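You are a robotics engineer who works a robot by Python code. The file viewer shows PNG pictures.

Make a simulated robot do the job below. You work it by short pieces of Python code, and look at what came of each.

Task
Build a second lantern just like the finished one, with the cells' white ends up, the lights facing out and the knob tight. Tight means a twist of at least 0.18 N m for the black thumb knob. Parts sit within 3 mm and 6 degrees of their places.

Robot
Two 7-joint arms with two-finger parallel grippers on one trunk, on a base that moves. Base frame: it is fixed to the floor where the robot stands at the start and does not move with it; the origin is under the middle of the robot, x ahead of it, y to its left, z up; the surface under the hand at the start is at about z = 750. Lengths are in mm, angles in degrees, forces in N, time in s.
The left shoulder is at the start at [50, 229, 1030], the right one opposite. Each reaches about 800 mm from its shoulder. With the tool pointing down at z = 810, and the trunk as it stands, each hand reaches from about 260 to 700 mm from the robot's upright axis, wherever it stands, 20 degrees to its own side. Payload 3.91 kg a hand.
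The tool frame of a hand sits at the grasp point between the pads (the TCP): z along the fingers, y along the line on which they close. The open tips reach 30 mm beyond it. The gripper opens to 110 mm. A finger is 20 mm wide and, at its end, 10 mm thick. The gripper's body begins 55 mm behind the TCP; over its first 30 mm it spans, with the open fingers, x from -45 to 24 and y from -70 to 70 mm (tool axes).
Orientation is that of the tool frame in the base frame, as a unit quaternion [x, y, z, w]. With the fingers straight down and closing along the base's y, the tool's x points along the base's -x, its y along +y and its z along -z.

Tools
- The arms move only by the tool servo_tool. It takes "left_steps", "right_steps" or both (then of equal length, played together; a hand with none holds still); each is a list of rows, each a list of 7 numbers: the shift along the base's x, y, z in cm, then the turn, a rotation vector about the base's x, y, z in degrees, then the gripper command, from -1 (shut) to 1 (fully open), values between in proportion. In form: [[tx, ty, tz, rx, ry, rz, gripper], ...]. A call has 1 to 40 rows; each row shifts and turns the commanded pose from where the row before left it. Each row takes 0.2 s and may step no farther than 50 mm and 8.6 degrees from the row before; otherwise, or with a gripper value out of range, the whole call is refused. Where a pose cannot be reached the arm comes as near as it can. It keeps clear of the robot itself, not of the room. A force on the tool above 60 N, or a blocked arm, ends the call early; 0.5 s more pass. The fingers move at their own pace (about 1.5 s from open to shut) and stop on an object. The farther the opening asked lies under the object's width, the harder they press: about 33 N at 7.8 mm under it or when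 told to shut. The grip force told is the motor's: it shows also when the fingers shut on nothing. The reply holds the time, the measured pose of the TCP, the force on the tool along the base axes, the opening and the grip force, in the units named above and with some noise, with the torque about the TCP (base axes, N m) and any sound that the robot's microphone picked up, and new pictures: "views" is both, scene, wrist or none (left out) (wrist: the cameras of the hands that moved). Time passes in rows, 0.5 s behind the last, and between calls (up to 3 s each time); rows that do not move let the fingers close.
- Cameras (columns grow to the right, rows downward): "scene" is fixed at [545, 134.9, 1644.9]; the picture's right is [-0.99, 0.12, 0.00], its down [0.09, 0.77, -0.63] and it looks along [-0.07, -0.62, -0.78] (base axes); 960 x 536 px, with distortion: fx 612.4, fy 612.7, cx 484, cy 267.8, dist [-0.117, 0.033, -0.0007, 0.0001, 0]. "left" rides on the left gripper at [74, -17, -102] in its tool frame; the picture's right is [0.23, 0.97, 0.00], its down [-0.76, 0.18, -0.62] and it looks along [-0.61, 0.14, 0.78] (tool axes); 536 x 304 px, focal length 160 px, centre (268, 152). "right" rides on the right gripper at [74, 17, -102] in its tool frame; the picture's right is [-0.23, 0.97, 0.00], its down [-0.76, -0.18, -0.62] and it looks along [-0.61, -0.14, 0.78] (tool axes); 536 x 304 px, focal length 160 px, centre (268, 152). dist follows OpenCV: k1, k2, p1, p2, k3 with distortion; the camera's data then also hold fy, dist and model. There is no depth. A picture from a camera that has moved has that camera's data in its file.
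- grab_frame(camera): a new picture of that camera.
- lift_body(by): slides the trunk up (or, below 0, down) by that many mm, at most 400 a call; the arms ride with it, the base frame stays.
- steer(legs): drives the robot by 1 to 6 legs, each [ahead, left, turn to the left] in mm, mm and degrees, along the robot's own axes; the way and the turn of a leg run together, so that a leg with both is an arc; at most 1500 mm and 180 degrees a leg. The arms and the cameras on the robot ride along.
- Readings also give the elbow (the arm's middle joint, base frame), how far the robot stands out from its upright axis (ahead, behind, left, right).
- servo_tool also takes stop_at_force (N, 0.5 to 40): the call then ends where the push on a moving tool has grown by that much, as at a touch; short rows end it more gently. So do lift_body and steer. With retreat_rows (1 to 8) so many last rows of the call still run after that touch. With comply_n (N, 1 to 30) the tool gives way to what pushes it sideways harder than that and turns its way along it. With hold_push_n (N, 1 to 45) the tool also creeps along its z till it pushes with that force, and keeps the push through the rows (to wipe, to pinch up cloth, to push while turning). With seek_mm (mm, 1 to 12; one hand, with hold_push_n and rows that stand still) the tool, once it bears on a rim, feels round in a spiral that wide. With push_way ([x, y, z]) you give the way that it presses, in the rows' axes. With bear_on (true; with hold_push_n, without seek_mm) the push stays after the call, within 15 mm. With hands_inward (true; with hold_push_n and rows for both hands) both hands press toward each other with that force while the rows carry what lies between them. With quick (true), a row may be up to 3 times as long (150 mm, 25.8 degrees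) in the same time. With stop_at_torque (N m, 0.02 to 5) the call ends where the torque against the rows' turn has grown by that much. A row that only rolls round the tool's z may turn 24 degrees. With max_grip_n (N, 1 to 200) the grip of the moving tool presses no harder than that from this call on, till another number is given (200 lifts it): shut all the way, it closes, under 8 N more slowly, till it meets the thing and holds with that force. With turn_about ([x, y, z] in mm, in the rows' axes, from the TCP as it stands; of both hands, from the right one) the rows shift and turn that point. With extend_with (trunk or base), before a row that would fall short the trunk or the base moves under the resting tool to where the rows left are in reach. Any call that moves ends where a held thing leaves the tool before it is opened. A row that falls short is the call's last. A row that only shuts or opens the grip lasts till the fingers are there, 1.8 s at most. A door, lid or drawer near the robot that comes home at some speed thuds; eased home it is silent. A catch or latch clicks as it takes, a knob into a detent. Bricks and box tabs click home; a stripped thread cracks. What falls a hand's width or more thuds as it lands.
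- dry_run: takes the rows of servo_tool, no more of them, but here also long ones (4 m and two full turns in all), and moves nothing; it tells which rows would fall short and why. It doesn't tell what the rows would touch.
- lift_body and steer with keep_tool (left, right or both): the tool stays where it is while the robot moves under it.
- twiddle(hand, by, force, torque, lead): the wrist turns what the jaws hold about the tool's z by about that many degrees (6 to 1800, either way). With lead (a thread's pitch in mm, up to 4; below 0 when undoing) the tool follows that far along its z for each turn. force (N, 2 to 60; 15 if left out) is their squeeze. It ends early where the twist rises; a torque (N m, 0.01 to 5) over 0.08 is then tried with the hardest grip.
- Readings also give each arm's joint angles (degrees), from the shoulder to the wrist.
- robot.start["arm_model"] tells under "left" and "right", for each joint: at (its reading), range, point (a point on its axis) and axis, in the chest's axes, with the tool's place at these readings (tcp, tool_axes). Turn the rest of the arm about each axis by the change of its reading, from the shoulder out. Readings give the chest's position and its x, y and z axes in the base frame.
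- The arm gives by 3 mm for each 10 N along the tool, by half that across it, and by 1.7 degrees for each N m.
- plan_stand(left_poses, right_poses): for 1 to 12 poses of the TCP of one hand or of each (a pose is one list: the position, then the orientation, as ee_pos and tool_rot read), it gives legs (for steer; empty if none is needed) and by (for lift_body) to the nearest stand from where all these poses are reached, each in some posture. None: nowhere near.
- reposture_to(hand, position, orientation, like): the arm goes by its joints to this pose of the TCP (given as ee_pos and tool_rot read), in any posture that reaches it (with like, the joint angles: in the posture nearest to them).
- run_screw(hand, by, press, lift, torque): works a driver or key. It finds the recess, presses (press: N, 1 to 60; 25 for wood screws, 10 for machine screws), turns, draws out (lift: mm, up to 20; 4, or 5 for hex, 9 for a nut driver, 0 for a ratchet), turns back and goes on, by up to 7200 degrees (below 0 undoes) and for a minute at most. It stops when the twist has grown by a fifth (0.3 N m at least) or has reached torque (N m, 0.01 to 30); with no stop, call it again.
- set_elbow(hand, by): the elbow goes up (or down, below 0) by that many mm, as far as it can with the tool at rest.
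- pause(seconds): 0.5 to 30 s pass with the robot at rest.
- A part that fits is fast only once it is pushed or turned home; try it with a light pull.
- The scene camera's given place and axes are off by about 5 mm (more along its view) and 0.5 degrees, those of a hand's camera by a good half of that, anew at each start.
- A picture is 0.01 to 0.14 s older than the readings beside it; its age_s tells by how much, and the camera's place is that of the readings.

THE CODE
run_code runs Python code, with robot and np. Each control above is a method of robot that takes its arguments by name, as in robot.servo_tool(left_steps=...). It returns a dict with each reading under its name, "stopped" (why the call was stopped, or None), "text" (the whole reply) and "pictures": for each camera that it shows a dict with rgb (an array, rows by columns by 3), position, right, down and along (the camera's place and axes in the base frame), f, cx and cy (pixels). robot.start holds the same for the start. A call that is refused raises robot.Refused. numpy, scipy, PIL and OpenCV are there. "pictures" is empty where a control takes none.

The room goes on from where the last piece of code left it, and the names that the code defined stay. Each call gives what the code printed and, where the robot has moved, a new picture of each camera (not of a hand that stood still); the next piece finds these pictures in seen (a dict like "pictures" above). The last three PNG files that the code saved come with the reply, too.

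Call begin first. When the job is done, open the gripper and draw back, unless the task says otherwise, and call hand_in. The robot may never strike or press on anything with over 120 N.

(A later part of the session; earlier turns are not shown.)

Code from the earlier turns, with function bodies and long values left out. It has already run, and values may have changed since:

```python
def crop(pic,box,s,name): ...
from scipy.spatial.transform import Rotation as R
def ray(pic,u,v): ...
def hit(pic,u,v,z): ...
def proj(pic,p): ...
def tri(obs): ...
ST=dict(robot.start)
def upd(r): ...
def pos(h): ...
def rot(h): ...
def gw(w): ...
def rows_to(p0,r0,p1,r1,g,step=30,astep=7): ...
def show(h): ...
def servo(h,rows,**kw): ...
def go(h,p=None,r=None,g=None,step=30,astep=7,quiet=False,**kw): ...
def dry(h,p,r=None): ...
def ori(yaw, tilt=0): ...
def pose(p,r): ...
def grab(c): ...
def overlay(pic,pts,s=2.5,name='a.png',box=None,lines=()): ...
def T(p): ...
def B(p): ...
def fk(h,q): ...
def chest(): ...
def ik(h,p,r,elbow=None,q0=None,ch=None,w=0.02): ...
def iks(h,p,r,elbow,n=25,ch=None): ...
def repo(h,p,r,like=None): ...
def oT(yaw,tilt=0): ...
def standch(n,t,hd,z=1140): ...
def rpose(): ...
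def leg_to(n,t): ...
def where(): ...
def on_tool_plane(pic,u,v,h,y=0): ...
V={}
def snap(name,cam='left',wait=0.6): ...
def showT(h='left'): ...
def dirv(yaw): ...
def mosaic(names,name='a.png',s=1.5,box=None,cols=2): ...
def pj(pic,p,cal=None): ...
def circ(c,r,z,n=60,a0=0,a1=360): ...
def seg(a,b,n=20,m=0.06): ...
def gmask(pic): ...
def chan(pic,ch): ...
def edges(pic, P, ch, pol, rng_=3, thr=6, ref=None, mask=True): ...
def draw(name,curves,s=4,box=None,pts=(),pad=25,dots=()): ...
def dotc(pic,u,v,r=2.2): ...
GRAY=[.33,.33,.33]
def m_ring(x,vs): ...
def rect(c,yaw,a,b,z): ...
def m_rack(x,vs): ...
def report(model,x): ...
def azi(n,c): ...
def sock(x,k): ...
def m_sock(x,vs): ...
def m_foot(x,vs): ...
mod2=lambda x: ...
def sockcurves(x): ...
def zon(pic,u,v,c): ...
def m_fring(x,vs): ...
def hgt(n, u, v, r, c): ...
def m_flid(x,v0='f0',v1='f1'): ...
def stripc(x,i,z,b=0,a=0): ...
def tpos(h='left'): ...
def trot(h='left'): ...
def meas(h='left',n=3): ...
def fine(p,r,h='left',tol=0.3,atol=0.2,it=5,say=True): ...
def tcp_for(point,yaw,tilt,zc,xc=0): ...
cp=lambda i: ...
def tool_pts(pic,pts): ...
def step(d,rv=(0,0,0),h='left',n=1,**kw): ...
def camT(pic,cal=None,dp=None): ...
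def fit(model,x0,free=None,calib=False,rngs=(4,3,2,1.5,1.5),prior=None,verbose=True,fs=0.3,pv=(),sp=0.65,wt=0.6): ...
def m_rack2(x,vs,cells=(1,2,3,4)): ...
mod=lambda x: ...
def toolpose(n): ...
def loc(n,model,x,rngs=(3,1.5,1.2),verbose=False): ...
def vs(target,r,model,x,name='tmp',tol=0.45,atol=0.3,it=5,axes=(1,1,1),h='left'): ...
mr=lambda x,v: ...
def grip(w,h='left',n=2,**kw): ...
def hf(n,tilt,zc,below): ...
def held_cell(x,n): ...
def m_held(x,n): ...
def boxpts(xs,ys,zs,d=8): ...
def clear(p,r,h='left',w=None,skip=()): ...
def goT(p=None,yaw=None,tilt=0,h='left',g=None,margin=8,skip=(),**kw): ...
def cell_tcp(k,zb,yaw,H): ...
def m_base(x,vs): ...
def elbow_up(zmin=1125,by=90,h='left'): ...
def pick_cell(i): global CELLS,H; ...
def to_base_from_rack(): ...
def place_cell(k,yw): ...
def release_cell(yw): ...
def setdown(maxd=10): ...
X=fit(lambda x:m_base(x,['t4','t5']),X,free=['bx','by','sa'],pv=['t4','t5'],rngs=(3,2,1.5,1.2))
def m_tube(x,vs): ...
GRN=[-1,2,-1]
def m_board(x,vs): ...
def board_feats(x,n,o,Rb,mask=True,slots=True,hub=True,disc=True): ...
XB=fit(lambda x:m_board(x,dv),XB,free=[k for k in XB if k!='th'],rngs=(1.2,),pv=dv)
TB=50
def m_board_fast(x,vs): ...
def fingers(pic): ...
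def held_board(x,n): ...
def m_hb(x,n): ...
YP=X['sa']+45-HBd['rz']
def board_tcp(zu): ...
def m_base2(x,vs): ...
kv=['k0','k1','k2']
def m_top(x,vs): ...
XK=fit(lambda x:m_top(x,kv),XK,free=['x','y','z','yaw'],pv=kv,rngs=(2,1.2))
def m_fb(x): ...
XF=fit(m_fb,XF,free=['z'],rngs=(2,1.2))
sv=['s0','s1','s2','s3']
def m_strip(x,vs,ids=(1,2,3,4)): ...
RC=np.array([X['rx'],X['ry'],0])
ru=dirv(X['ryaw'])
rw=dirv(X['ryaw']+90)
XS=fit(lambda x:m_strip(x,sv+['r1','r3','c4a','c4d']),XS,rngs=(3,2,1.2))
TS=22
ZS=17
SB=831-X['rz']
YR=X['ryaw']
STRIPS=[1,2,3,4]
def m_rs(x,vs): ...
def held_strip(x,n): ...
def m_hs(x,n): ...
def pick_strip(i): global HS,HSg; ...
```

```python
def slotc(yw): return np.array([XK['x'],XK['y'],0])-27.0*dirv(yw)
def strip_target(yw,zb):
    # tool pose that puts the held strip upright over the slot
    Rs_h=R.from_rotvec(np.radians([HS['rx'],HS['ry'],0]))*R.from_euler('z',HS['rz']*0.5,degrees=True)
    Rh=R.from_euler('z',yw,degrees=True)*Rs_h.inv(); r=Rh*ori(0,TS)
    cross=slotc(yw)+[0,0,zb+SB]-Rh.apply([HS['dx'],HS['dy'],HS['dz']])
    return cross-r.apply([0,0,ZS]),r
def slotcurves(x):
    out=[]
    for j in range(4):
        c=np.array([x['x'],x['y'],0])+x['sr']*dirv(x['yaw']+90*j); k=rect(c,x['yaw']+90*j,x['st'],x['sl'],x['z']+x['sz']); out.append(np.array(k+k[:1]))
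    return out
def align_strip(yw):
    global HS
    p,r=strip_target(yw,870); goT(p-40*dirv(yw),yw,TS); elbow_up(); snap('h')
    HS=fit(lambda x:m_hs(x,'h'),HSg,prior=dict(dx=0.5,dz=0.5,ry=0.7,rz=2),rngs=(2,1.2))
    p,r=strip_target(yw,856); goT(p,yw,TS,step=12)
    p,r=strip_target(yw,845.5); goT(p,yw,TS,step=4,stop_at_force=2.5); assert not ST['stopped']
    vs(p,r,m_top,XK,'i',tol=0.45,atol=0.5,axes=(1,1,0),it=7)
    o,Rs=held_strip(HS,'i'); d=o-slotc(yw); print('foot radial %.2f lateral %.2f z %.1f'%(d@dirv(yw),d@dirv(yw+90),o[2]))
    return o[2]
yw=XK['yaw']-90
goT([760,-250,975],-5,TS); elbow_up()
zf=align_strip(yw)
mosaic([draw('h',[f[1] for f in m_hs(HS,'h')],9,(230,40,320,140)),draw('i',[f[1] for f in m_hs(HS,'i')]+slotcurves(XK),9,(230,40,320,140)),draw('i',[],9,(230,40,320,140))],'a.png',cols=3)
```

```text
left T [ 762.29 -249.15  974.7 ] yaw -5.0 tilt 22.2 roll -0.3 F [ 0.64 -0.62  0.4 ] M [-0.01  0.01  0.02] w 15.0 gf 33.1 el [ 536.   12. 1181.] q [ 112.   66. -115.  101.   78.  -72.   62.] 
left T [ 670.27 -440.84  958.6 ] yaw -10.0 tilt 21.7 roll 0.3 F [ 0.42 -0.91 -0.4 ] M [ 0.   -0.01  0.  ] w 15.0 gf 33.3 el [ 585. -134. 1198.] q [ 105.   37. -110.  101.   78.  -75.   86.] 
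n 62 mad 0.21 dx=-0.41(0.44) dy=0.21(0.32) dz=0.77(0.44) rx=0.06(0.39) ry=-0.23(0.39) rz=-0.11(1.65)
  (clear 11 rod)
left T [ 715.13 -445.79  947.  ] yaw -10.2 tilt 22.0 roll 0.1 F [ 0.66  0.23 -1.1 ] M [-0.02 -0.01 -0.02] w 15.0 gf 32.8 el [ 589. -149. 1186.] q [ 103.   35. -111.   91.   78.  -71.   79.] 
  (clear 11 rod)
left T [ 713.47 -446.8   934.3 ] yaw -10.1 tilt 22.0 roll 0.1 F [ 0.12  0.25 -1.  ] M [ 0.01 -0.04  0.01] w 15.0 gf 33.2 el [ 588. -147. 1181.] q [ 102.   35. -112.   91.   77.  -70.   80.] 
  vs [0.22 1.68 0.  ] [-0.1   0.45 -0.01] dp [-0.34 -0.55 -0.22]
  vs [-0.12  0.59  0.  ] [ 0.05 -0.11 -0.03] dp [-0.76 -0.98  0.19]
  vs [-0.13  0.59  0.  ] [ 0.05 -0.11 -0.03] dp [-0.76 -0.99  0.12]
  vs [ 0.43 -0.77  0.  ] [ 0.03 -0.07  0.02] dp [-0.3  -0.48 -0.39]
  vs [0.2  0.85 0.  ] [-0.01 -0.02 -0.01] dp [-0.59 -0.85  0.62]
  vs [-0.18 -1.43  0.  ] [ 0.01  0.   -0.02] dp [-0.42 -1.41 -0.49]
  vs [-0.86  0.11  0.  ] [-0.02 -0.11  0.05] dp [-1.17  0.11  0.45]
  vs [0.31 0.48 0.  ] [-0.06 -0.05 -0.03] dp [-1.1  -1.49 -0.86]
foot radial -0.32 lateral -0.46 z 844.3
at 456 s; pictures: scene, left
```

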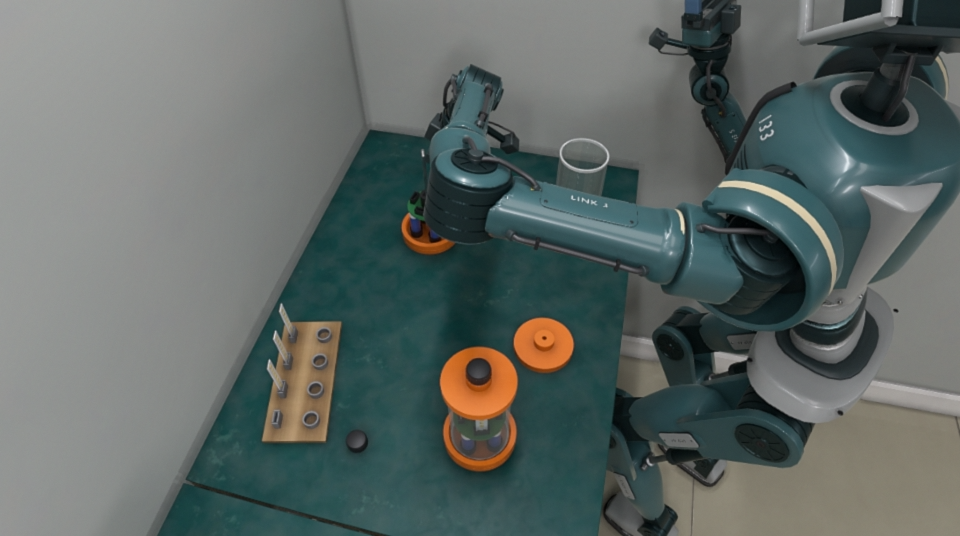

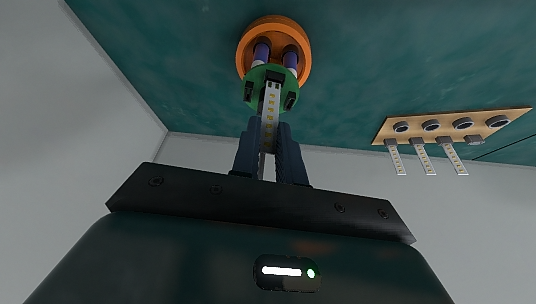

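View /workdir/runs/start0/a.png

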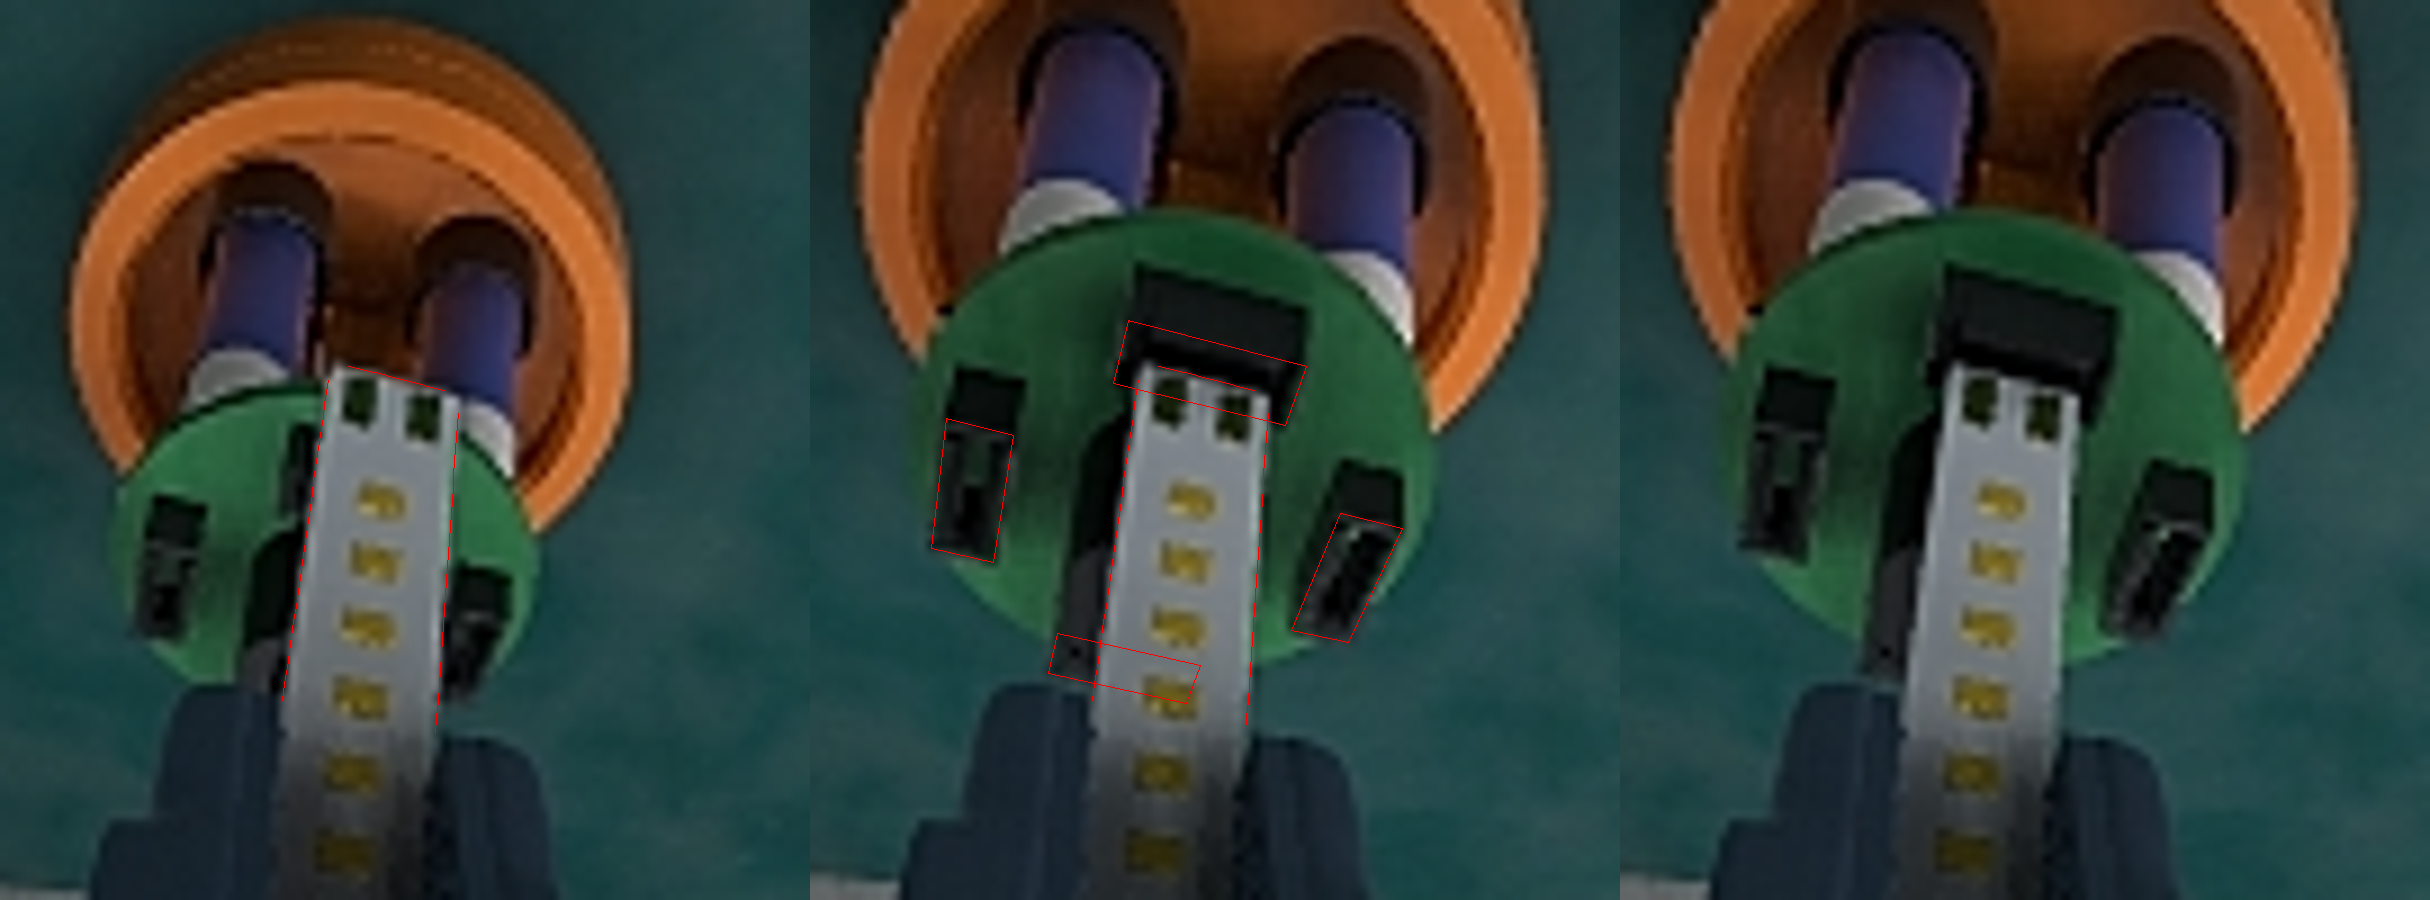

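```python
NI=[0]
def out(): NI[0]+=1; return 'v%03d.png'%NI[0]
def snd(o):
    k=[l for l in o['text'].split('\n') if any(w in l.lower() for w in('sound','click','thud','crack','heard'))]
    if k: print('SOUND',k)
_servo=servo
def servo(h,rows,**kw):
    o=_servo(h,rows,**kw); snd(o); return o
def strip_state(yw,n='j'):
    snap(n); loc(n,lambda x:m_top(x,[n]),XK); o,Rs=held_strip(HS,n); d=o-slotc(yw); print('foot radial %.2f lateral %.2f z %.1f'%(d@dirv(yw),d@dirv(yw+90),o[2])); showT()
    mosaic([draw(n,[f[1] for f in m_hs(HS,n)]+slotcurves(XK),7,(230,40,320,170)),draw(n,[],7,(230,40,320,170))],out())
    return o[2]
step([0,0,-17],n=14,stop_at_force=4); showT()
z=strip_state(yw)
```

```text
left T [ 712.45 -446.31  919.2 ] yaw -10.1 tilt 21.7 roll -0.0 F [0.79 0.17 1.2 ] M [ 0.02 -0.    0.03] w 15.0 gf 33.3 el [ 586. -149. 1173.] q [ 100.   35. -112.   91.   76.  -69.   80.] stopped in row 14 (left hand): the force on the tool changed by as much as was asked; the commanded pose now lies on the row's line, as far along as the tool got
foot radial -0.23 lateral -0.79 z 830.3
left T [ 712.54 -446.27  919.2 ] yaw -10.0 tilt 21.7 roll 0.1 F [-0.38 -0.13  0.7 ] M [-0.02  0.03 -0.02] w 15.0 gf 33.3 el [ 586. -149. 1173.] q [ 100.   35. -112.   91.   76.  -69.   80.]
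at 460 s; pictures: scene, left, v001.png
```

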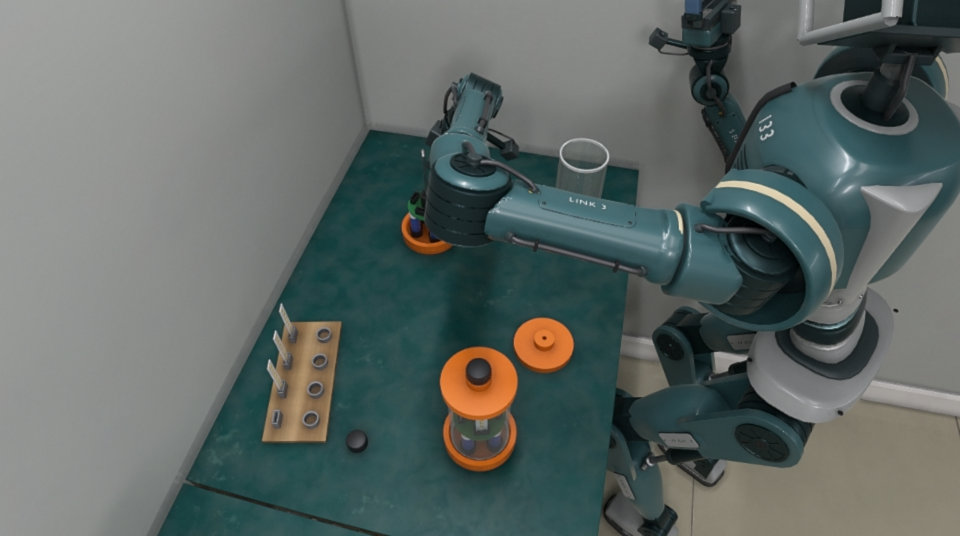

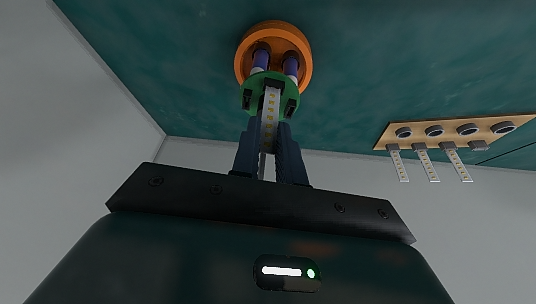

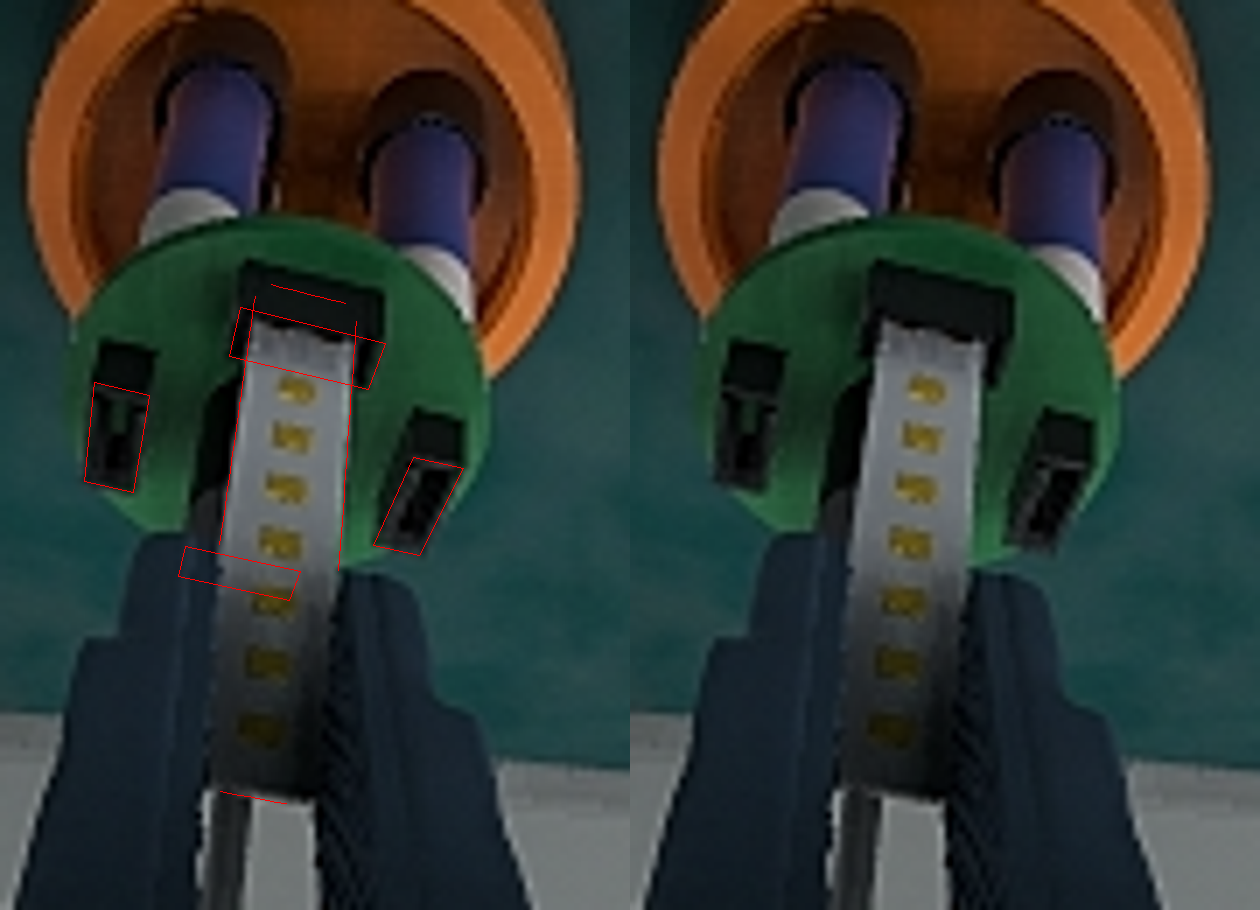

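```python
def release_strip(yw):
    step([0,0,-2.5],n=3,stop_at_force=7); showT()
    grip(26,n=3)
    step(-12*dirv(yw)+[0,0,14],n=3); step(-25*dirv(yw)+[0,0,30],n=3); showT()
def stripcurve(yw,zb=830.2):
    c=slotc(yw); v=8*dirv(yw+90); return np.array([c+v+[0,0,zb+12],c+v+[0,0,zb+90],c-v+[0,0,zb+90],c-v+[0,0,zb+12]])
release_strip(yw)
goT([690,-370,950],-65,22); snap('q'); loc('q',lambda x:m_top(x,['q']),XK)
draw('q',[stripcurve(yw)]+slotcurves(XK),7,pad=20).save(out())
```

```text
left T [ 712.32 -446.25  919.  ] yaw -10.0 tilt 21.8 roll -0.1 F [-0.14  1.01  5.2 ] M [ 0.03  0.   -0.01] w 15.0 gf 33.0 el [ 588. -149. 1171.] q [ 100.   35. -112.   91.   76.  -69.   80.] 
left T [ 712.65 -447.19  917.9 ] yaw -10.1 tilt 21.7 roll -0.0 F [-0.89  0.43 -0.8 ] M [0.03 0.01 0.01] w 26.1 gf 0.1 el [ 588. -149. 1171.] q [ 100.   35. -112.   91.   76.  -69.   80.] 
left T [ 676.83 -439.29  960.9 ] yaw -10.1 tilt 21.8 roll -0.1 F [ 0.1 -0.6 -0.2] M [-0.01 -0.03  0.02] w 26.1 gf 0.0 el [ 584. -131. 1193.] q [ 105.   38. -109.  100.   78.  -75.   84.] 
left T [ 690.74 -370.1   950.1 ] yaw -65.0 tilt 22.0 roll -0.3 F [ 0.22  0.29 -0.6 ] M [ 0.02 -0.02  0.03] w 26.1 gf 0.0 el [ 560.  -26. 1168.] q [ 102.   59. -107.  104.   91.  -60.   10.]
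at 467 s; pictures: scene, left, v002.png
```

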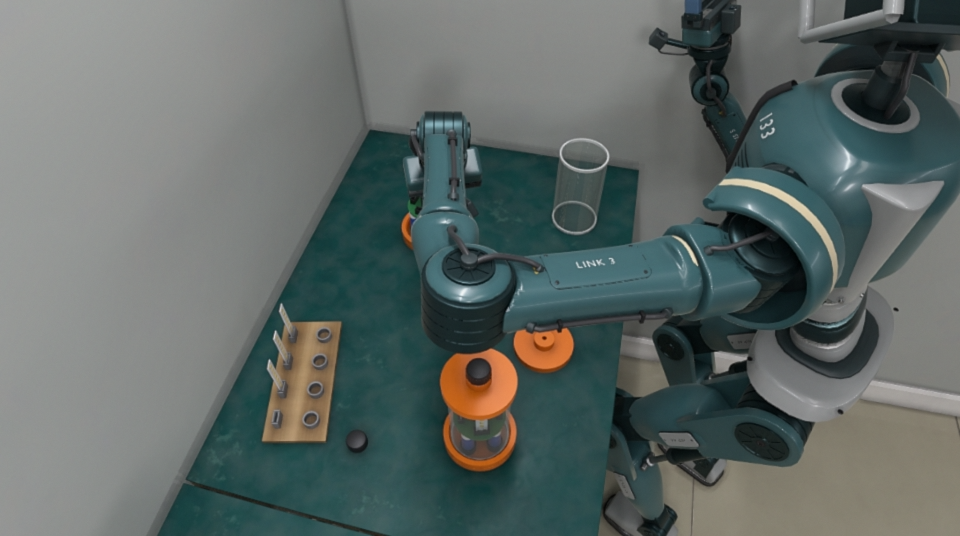

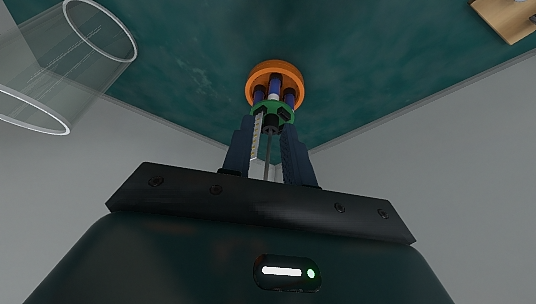

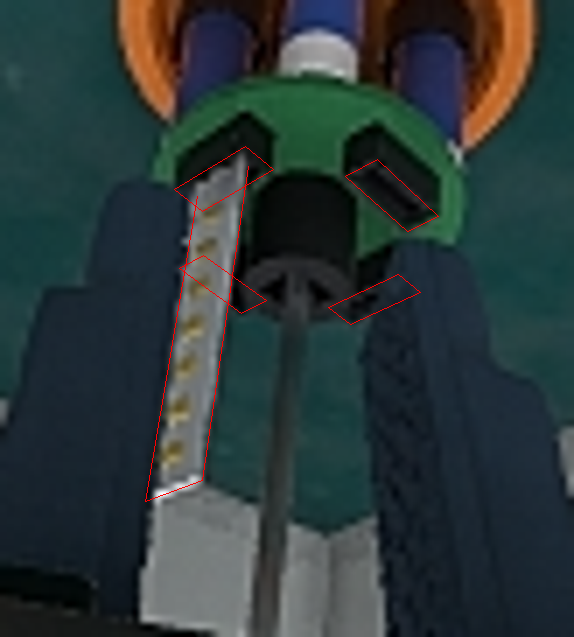

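```python
def refit_rack(views):
    global X,RC,ru,rw,YR
    X=fit(lambda x:m_rack2(x,views,[]),X,free=['rx','ry','ryaw'],pv=views,rngs=(3,2,1.2))
    RC=np.array([X['rx'],X['ry'],0]); ru=dirv(X['ryaw']); rw=dirv(X['ryaw']+90); YR=X['ryaw']
def to_rack():
    goT([770,-260,960],-20,TS,g=gw(32)); elbow_up()
    goT([820,-170,930],14,TS); snap('u0'); goT([820,-100,920],14,TS); snap('u1'); refit_rack(['u0','u1'])
def insert_strip(yw):
    align_strip(yw)
    step([0,0,-17.5],n=14,stop_at_force=4); showT()
    return strip_state(yw)
to_rack(); pick_strip(3)
goT([770,-250,975],-30,TS); elbow_up()
yw=XK['yaw']-180
goT([760,-350,975],yw,TS); elbow_up()
z=insert_strip(yw)
```

```text
left T [ 772.31 -259.63  958.9 ] yaw -20.2 tilt 22.0 roll 0.2 F [-0.2   0.57 -0.3 ] M [-0.01  0.03 -0.01] w 32.2 gf 0.0 el [ 538.   12. 1163.] q [ 105.   67. -109.   98.   80.  -67.   44.] 
left T [ 816.42 -170.44  930.9 ] yaw 14.0 tilt 21.9 roll -0.0 F [-0.51  0.56  0.  ] M [-0.06 -0.05  0.  ] w 32.2 gf 0.1 el [ 534.   21. 1156.] q [ 103.   68. -112.   88.   74.  -70.   67.] 
left T [ 820.18 -101.31  920.7 ] yaw 14.0 tilt 21.9 roll -0.1 F [ 0.04 -0.41  0.2 ] M [ 0.01  0.   -0.01] w 32.2 gf 0.0 el [ 505.   52. 1150.] q [ 103.   76. -114.   86.   75.  -67.   58.] 
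n 222 mad 0.12 rx=860.88(0.48) ry=-94.36(0.48) ryaw=14.26(0.08)
dp {'u0': [-0.1, 0.5, 0.0], 'u1': [0.1, -0.5, 0.1]}
left T [870.6  -68.61 916.8 ] yaw 13.7 tilt 21.9 roll -0.2 F [ 0.64 -0.31  0.8 ] M [ 0.03 -0.02  0.  ] w 32.2 gf 0.1 el [ 529.   25. 1152.] q [  99.   70. -112.   68.   82.  -62.   45.] 
left T [878.22 -61.92 888.8 ] yaw 15.0 tilt 22.0 roll 0.2 F [ 0.17 -0.47  0.2 ] M [-0.02 -0.01  0.02] w 32.2 gf 0.0 el [ 535.   17. 1136.] q [  94.   68. -112.   64.   83.  -59.   45.] 
  vs [-0.19 -0.82 -0.41] [-0.33 -0.03 -0.71] dp [-0.92 -1.19  0.43]
  vs [-0.36 -0.65  0.69] [0.11 0.05 0.33] dp [-1.14  1.35 -0.29]
left T [873.44 -61.58 845.1 ] yaw 13.9 tilt 21.9 roll -0.0 F [-0.14 -1.11  0.5 ] M [0. 0. 0.] w 32.2 gf 0.1 el [ 541.    9. 1126.] q [  90.   67. -114.   62.   85.  -52.   45.] 
  vs [ 3.01 -1.8   1.31] [0.06 0.02 0.28] dp [-0.94 -0.34  0.72]
  vs [-0.22  0.73 -1.24] [ 0.22  0.08 -0.21] dp [-0.36 -1.16 -0.12]
  vs [-0.05 -0.2   0.84] [ 0.18  0.03 -0.15] dp [-0.98  0.5   0.65]
  vs [-0.12 -0.15 -0.23] [ 0.19  0.   -0.16] dp [-0.54 -0.19  0.48]
left T [878.65 -63.46 847.  ] yaw 14.1 tilt 22.2 roll 0.1 F [-0.44 -0.26  0.  ] M [-0.01 -0.06 -0.03] w 15.0 gf 32.8 el [ 541.   10. 1124.] q [  90.   66. -114.   61.   85.  -52.   45.] 
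in hand [-1.17  0.18 -0.25] [-0.11  0.08  0.13]
left T [879.38 -63.42 870.2 ] yaw 14.2 tilt 21.9 roll 0.1 F [ 0.85 -0.02  0.4 ] M [-0.01 -0.03 -0.01] w 15.0 gf 33.0 el [ 539.   14. 1132.] q [  93.   67. -113.   63.   85.  -56.   44.] 
left T [810.99 -79.   976.5 ] yaw 14.2 tilt 22.1 roll 0.1 F [-0.49  0.78 -0.5 ] M [ 0.02  0.02 -0.03] w 15.0 gf 33.0 el [ 489.   65. 1156.] q [ 114.   80. -114.   88.   76.  -76.   54.] 
n 50 mad 0.21 dx=-0.90(0.42) dy=0.67(0.55) dz=-0.02(0.36) rx=-0.23(0.59) ry=-0.48(0.33) rz=0.11(1.75)
left T [ 766.82 -253.61  975.5 ] yaw -30.1 tilt 22.1 roll -0.4 F [-0.18 -0.7  -1.2 ] M [-0.02 -0.04 -0.05] w 15.0 gf 32.8 el [ 528.   24. 1169.] q [ 110.   69. -112.   99.   86.  -66.   30.] 
left T [ 762.44 -347.    973.1 ] yaw -100.3 tilt 21.9 roll 0.6 F [-0.17  0.79  0.3 ] M [0.03 0.02 0.01] w 15.0 gf 33.0 el [ 571.  -54. 1170.] q [  99.   53. -103.   76.  114.  -71.  -52.] 
left T [ 759.75 -382.59  957.7 ] yaw -99.7 tilt 21.8 roll -0.2 F [-0.06 -0.13  0.4 ] M [-0.    0.04  0.02] w 15.0 gf 33.1 el [ 580.  -84. 1162.] q [  97.   48. -103.   73.  113.  -70.  -50.] 
n 59 mad 0.20 dx=-1.07(0.44) dy=0.16(0.31) dz=-0.19(0.47) rx=-0.03(0.38) ry=-0.15(0.42) rz=0.31(1.74)
  (clear 11 rod)
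left T [ 751.87 -422.12  945.2 ] yaw -100.4 tilt 22.3 roll -0.0 F [0.76 0.26 0.3 ] M [-0.01 -0.    0.02] w 15.0 gf 32.6 el [ 589. -110. 1163.] q [  97.   42. -105.   71.  115.  -66.  -48.] 
  (clear 10 rod)
left T [ 750.87 -418.97  934.5 ] yaw -99.7 tilt 22.2 roll -0.1 F [ 0.36 -0.72 -0.5 ] M [0.02 0.02 0.  ] w 15.0 gf 33.0 el [ 588. -114. 1159.] q [  96.   43. -105.   71.  114.  -65.  -48.] 
  vs [ 0.29 -0.2  -0.  ] [ 0.43 -0.25 -0.42] dp [1.08 0.5  0.03]
  vs [-0.53 -0.79 -0.  ] [-0.26  0.13  0.08] dp [ 0.52 -0.7   1.1 ]
  vs [ 0.42  0.37 -0.  ] [-0.27  0.16  0.07] dp [ 0.94 -0.21 -0.57]
  vs [ 1.54 -0.64 -0.  ] [-0.16  0.14  0.03] dp [-0.37 -0.49  1.03]
  vs [ 0.31  0.27 -0.  ] [-0.21  0.09  0.02] dp [-0.33  0.86 -0.63]
foot radial -0.03 lateral -0.18 z 846.0
left T [ 752.75 -419.8   919.9 ] yaw -100.4 tilt 21.5 roll 0.2 F [-0.05 -0.76  0.  ] M [ 0.01  0.01 -0.03] w 15.0 gf 33.5 el [ 589. -113. 1149.] q [  94.   42. -105.   70.  113.  -64.  -48.] 
foot radial 0.32 lateral 0.88 z 830.8
left T [ 752.69 -419.92  920.  ] yaw -100.4 tilt 21.5 roll 0.2 F [-0.22 -0.29  1.1 ] M [-0.02  0.02  0.01] w 15.0 gf 33.0 el [ 589. -113. 1149.] q [  94.   42. -105.   70.  113.  -64.  -48.]
at 506 s; pictures: scene, left, s3.png, v003.png
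```

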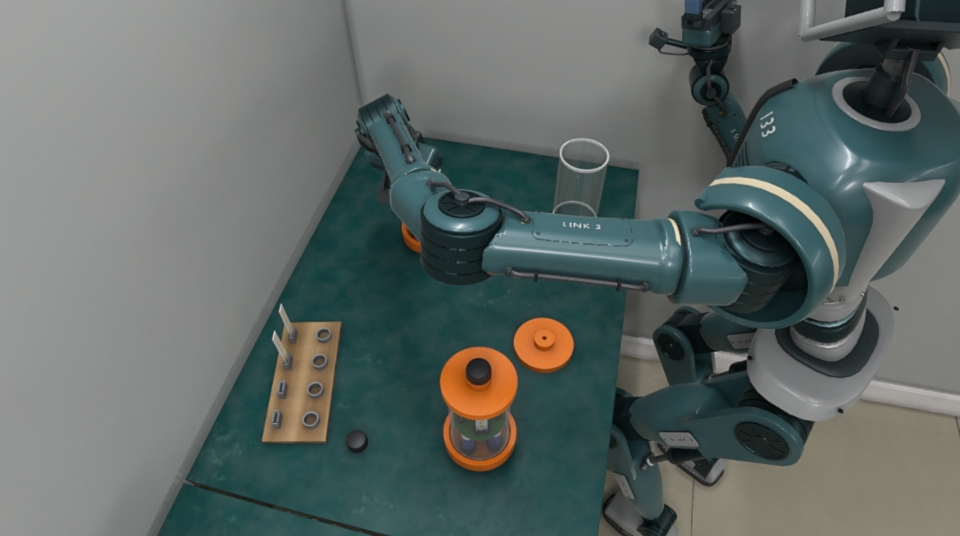

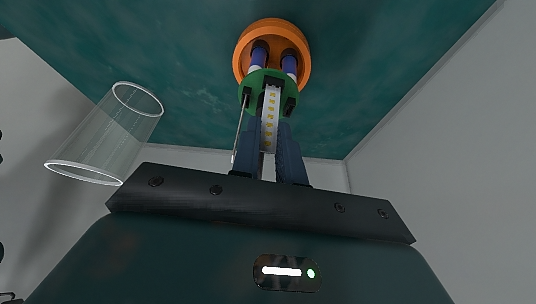

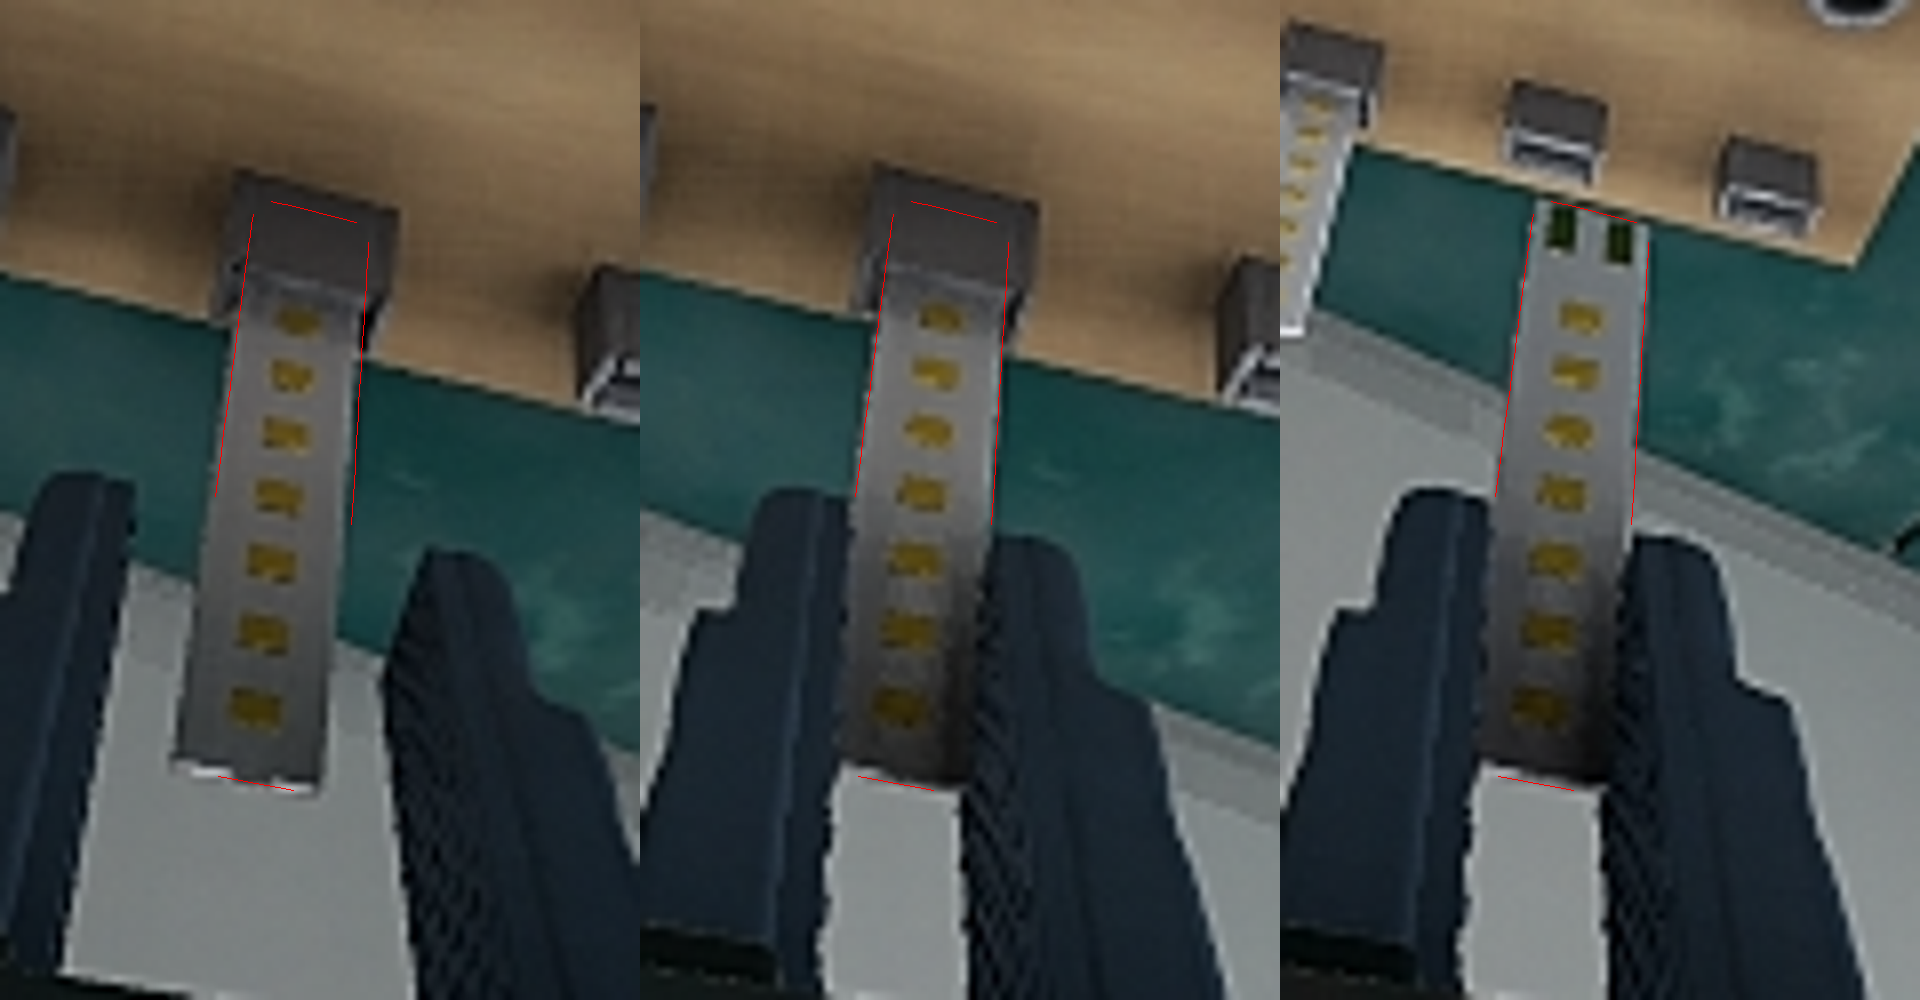

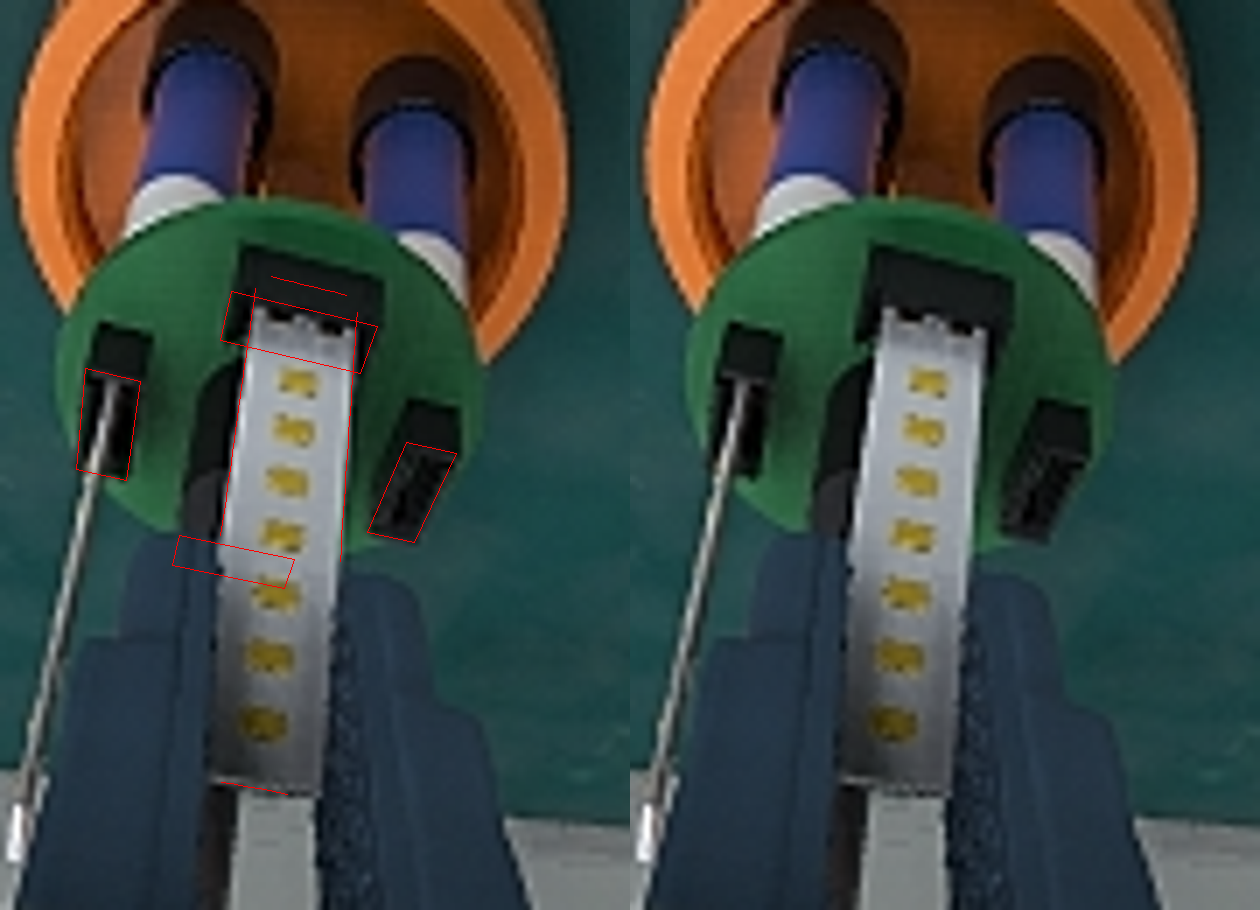

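```python
release_strip(yw)
p=tpos(); goT([p[0],p[1],1015],yw,TS)
bc=np.array([X['bx'],X['by'],0])
goT(bc+[0,0,1015],-142,0,g=gw(22))
goT(bc+[0,0,995],-142,0,skip=('rod',))
vs(bc+[0,0,995],ori(-142,0),m_top,XK,'t6',tol=0.9,atol=0.4,axes=(1,1,0),it=3)
step([0,0,957-toolpose('t6')[0][2]],n=6,stop_at_force=4); assert not ST['stopped']
vs(bc+[0,0,957],ori(-142,0),m_top,XK,'t6',tol=0.7,atol=0.3,axes=(1,1,0),it=4); showT()
draw('t6',[stripcurve(XK['yaw']-90),stripcurve(XK['yaw']-180)]+slotcurves(XK)+fingers(V['t6']),7,pad=20).save(out())
```

```text
left T [ 752.04 -418.98  919.4 ] yaw -100.3 tilt 21.7 roll 0.3 F [ 0.1 -0.6  4.2] M [ 0.01  0.04 -0.02] w 15.0 gf 32.6 el [ 590. -112. 1150.] q [  94.   42. -105.   71.  113.  -64.  -48.] 
left T [ 751.55 -420.    918.3 ] yaw -100.4 tilt 21.5 roll 0.2 F [ 0.09  0.03 -0.6 ] M [ 0.   -0.04  0.  ] w 26.3 gf 0.0 el [ 590. -112. 1150.] q [  94.   42. -105.   71.  113.  -64.  -48.] 
left T [ 756.75 -383.11  959.3 ] yaw -100.3 tilt 21.7 roll 0.3 F [ 0.64 -0.31 -0.6 ] M [-0.01 -0.03  0.04] w 26.3 gf 0.0 el [ 580.  -84. 1161.] q [  97.   48. -103.   74.  113.  -69.  -49.] 
left T [ 758.89 -381.94 1015.5 ] yaw -100.2 tilt 21.8 roll -0.2 F [0.66 0.23 0.9 ] M [-0.02  0.02  0.03] w 26.3 gf 0.0 el [ 577.  -81. 1184.] q [ 103.   47. -102.   73.  115.  -76.  -48.] 
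  (clear 25 rod)
left T [ 745.24 -452.2  1015.5 ] yaw -142.1 tilt 0.2 roll -0.0 F [ 0.49  1.34 -0.5 ] M [-0.01 -0.01  0.  ] w 22.0 gf 0.0 el [ 585. -197. 1204.] q [ 104.   25. -105.   58.  106.  -89.  -82.] 
left T [ 745.17 -453.5   995.8 ] yaw -142.1 tilt -0.3 roll 0.2 F [ 0.14  1.11 -0.7 ] M [-0.04  0.01  0.02] w 22.0 gf 0.1 el [ 584. -201. 1192.] q [ 102.   26. -105.   59.  104.  -87.  -81.] 
  vs [ 0.68  1.48 -0.  ] [0.   0.2  0.14] dp [ 0.74 -0.12 -0.26]
  vs [-0.18  0.71 -0.  ] [-0.11  0.2   0.1 ] dp [-0.22 -0.78  0.24]
  vs [ 0.37  1.21 -0.  ] [-0.08  0.12  0.05] dp [ 0.16 -0.56  0.59]
  vs [-0.51  1.18  0.  ] [-0.14  0.17  0.12] dp [ 0.3  -0.12  0.5 ]
  vs [ 0.52 -1.4   0.  ] [-0.04  0.25 -0.32] dp [-0.7   0.27  0.1 ]
  vs [0.4 1.5 0. ] [-0.06 -0.3   0.08] dp [-1.06 -0.38  0.17]
  vs [-0.52 -1.3   0.  ] [ 0.01 -0.3   0.07] dp [-0.27  0.49  1.48]
left T [ 746.39 -448.83  955.2 ] yaw -142.1 tilt 0.2 roll -0.2 F [ 0.48 -0.15  0.5 ] M [-0.01  0.04  0.  ] w 22.0 gf 0.0 el [ 588. -196. 1177.] q [  99.   26. -108.   60.  104.  -83.  -81.]
at 522 s; pictures: scene, left, v004.png
```

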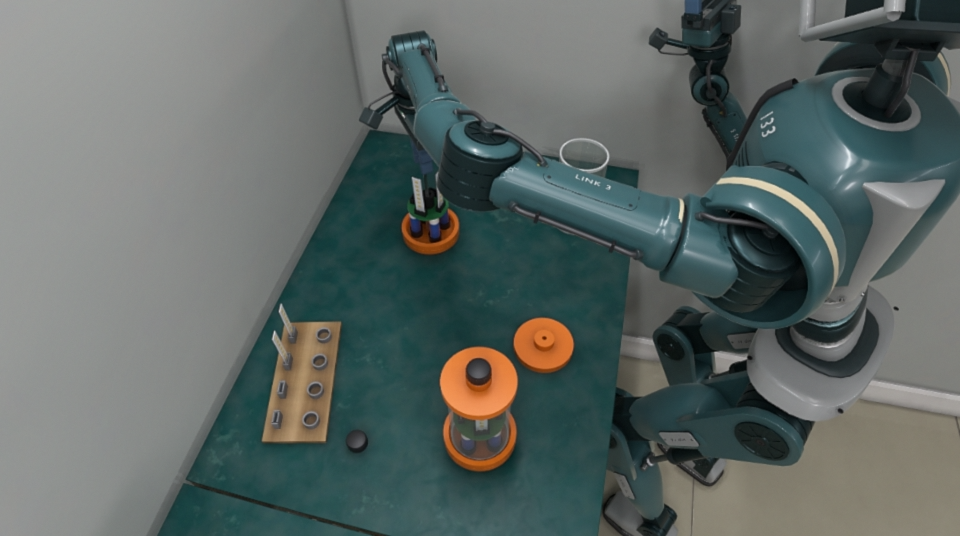

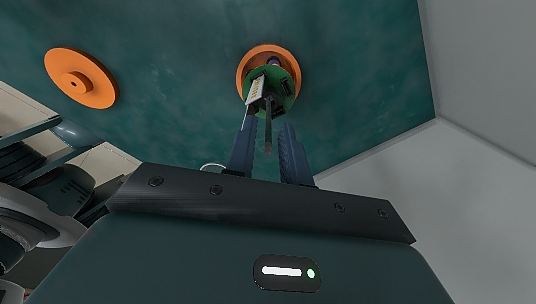

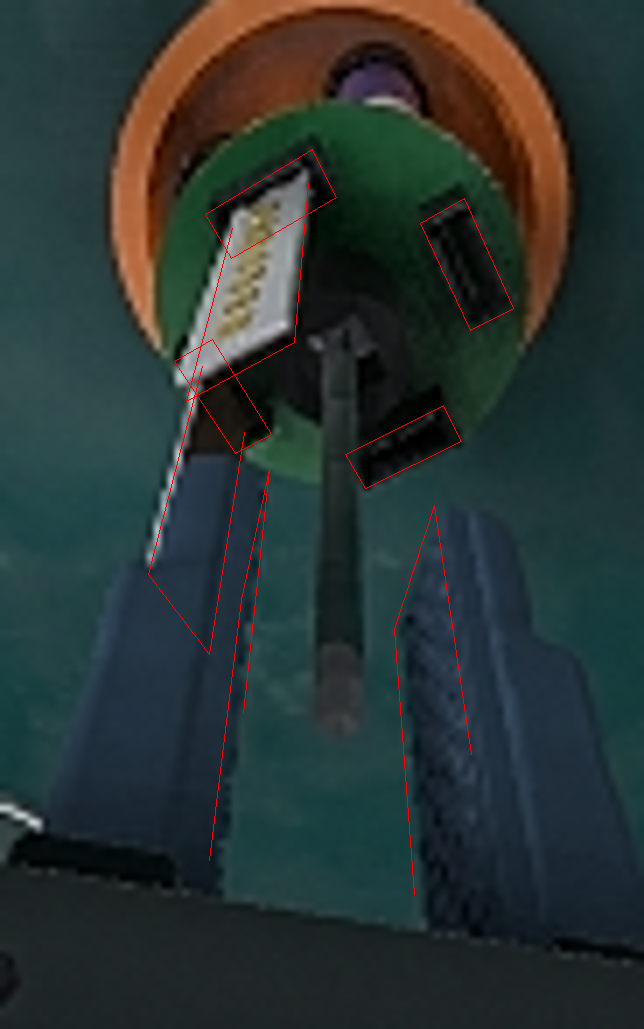

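```python
step([-0.3,-0.8,0])
grip(12,n=2); grip(0,n=3)
step([0,0,8],n=6,stop_at_force=14); upd(robot.pause(seconds=1)); showT()
assert -12<ST['left_ft_force'][2]<-8
step([0,0,0],[0,0,96],n=26); showT(); step([0,0,0],[0,0,96],n=26); showT()
setdown(12); showT()
grip(22,n=3); snap('t7')
step([0,0,55],n=5); showT(); snap('t8')
goT([690,-430,990],0,15); snap('t9')
X['sa']=(X['sa']+192)%90; XK['yaw']=X['sa']+45
def m_all(x,vs):
    Xx=dict(X,bx=x['bx'],by=x['by']); return m_board(dict(XK,x=x['x'],y=x['y'],yaw=x['yaw'],z=x['z']),vs)+m_base2(Xx,vs)
tv=['t7','t8','t9']
A=fit(lambda x:m_all(x,tv),dict(bx=X['bx'],by=X['by'],x=XK['x'],y=XK['y'],yaw=XK['yaw'],z=XK['z']),pv=tv,rngs=(3,2,1.2))
X.update(bx=A['bx'],by=A['by']); XK.update(x=A['x'],y=A['y'],yaw=A['yaw'])
mosaic([draw(n,[stripcurve(XK['yaw']),stripcurve(XK['yaw']+90)]+slotcurves(XK),7,pad=20) for n in tv],out(),cols=3)
```

```text
left T [ 746.16 -449.97  956.5 ] yaw -142.1 tilt -0.1 roll 0.1 F [-0.94 -0.33  0.2 ] M [ 0.   -0.01 -0.01] w 12.1 gf 0.0 el [ 588. -196. 1177.] q [  99.   26. -108.   60.  104.  -83.  -80.] 
left T [ 746.26 -450.57  955.4 ] yaw -142.1 tilt -0.1 roll 0.1 F [ 1.34 -2.6  -0.2 ] M [ 0.02 -0.02  0.  ] w 5.5 gf 33.1 el [ 588. -196. 1177.] q [  99.   26. -108.   60.  104.  -83.  -80.] 
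left T [ 747.57 -449.48  964.3 ] yaw -142.1 tilt -0.1 roll 0.2 F [  0.19  -0.25 -10.  ] M [ 0.03 -0.01 -0.03] w 5.5 gf 33.0 el [ 586. -197. 1182.] q [ 100.   26. -107.   60.  104.  -84.  -80.] 
left T [ 745.96 -449.41  965.1 ] yaw -46.2 tilt 0.1 roll 0.2 F [-0.14 -1.11 -9.2 ] M [-0.03  0.01 -0.02] w 5.5 gf 33.1 el [ 585. -196. 1194.] q [ 102.   26. -112.   61.  108.  -81.   15.] 
left T [ 746.26 -450.57  963.7 ] yaw 49.8 tilt 0.1 roll 0.2 F [-0.35  0.09 -9.3 ] M [-0.    0.04  0.01] w 5.5 gf 32.9 el [ 579. -210. 1212.] q [ 106.   23. -121.   60.  116.  -78.  109.] 
-10.0 -10.8 -10.6 -10.3 -11.1 -10.1 -9.7 -6.3 -2.6 -1.1 
left T [ 745.8  -449.57  955.3 ] yaw 49.9 tilt -0.1 roll 0.1 F [-0.53  1.83 -1.1 ] M [-0.09  0.1  -0.01] w 5.5 gf 33.2 el [ 579. -207. 1208.] q [ 105.   24. -121.   60.  115.  -77.  109.] 
left T [ 745.49 -449.57  954.9 ] yaw 49.9 tilt -0.1 roll 0.3 F [ 0.76 -0.05 -0.7 ] M [-0.01  0.01  0.01] w 21.7 gf 0.2 el [ 579. -207. 1208.] q [ 105.   24. -121.   60.  115.  -77.  109.] 
left T [ 744.2  -450.45 1007.6 ] yaw 49.9 tilt -0.1 roll 0.3 F [-0.44 -0.26 -0.7 ] M [-0.01  0.02  0.02] w 21.7 gf 0.1 el [ 575. -202. 1226.] q [ 109.   24. -118.   59.  116.  -83.  109.] 
  (clear 11 rod)
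left T [ 691.5  -428.85  988.4 ] yaw -0.2 tilt 15.1 roll 0.2 F [ 0.35 -0.09 -0.8 ] M [0.01 0.01 0.01] w 21.7 gf 0.0 el [ 570. -149. 1252.] q [ 117.   33. -122.   92.   97.  -71.   84.] 
n 842 mad 0.21 bx=745.27(0.39) by=-448.77(0.39) x=744.71(0.40) y=-449.13(0.39) yaw=90.81(0.25) z=826.97(0.44)
dp {'t7': [0.8, -0.0, 0.6], 't8': [-0.1, -0.7, -0.1], 't9': [-0.6, 0.8, -0.3]}
at 556 s; pictures: scene, left, v005.png
```

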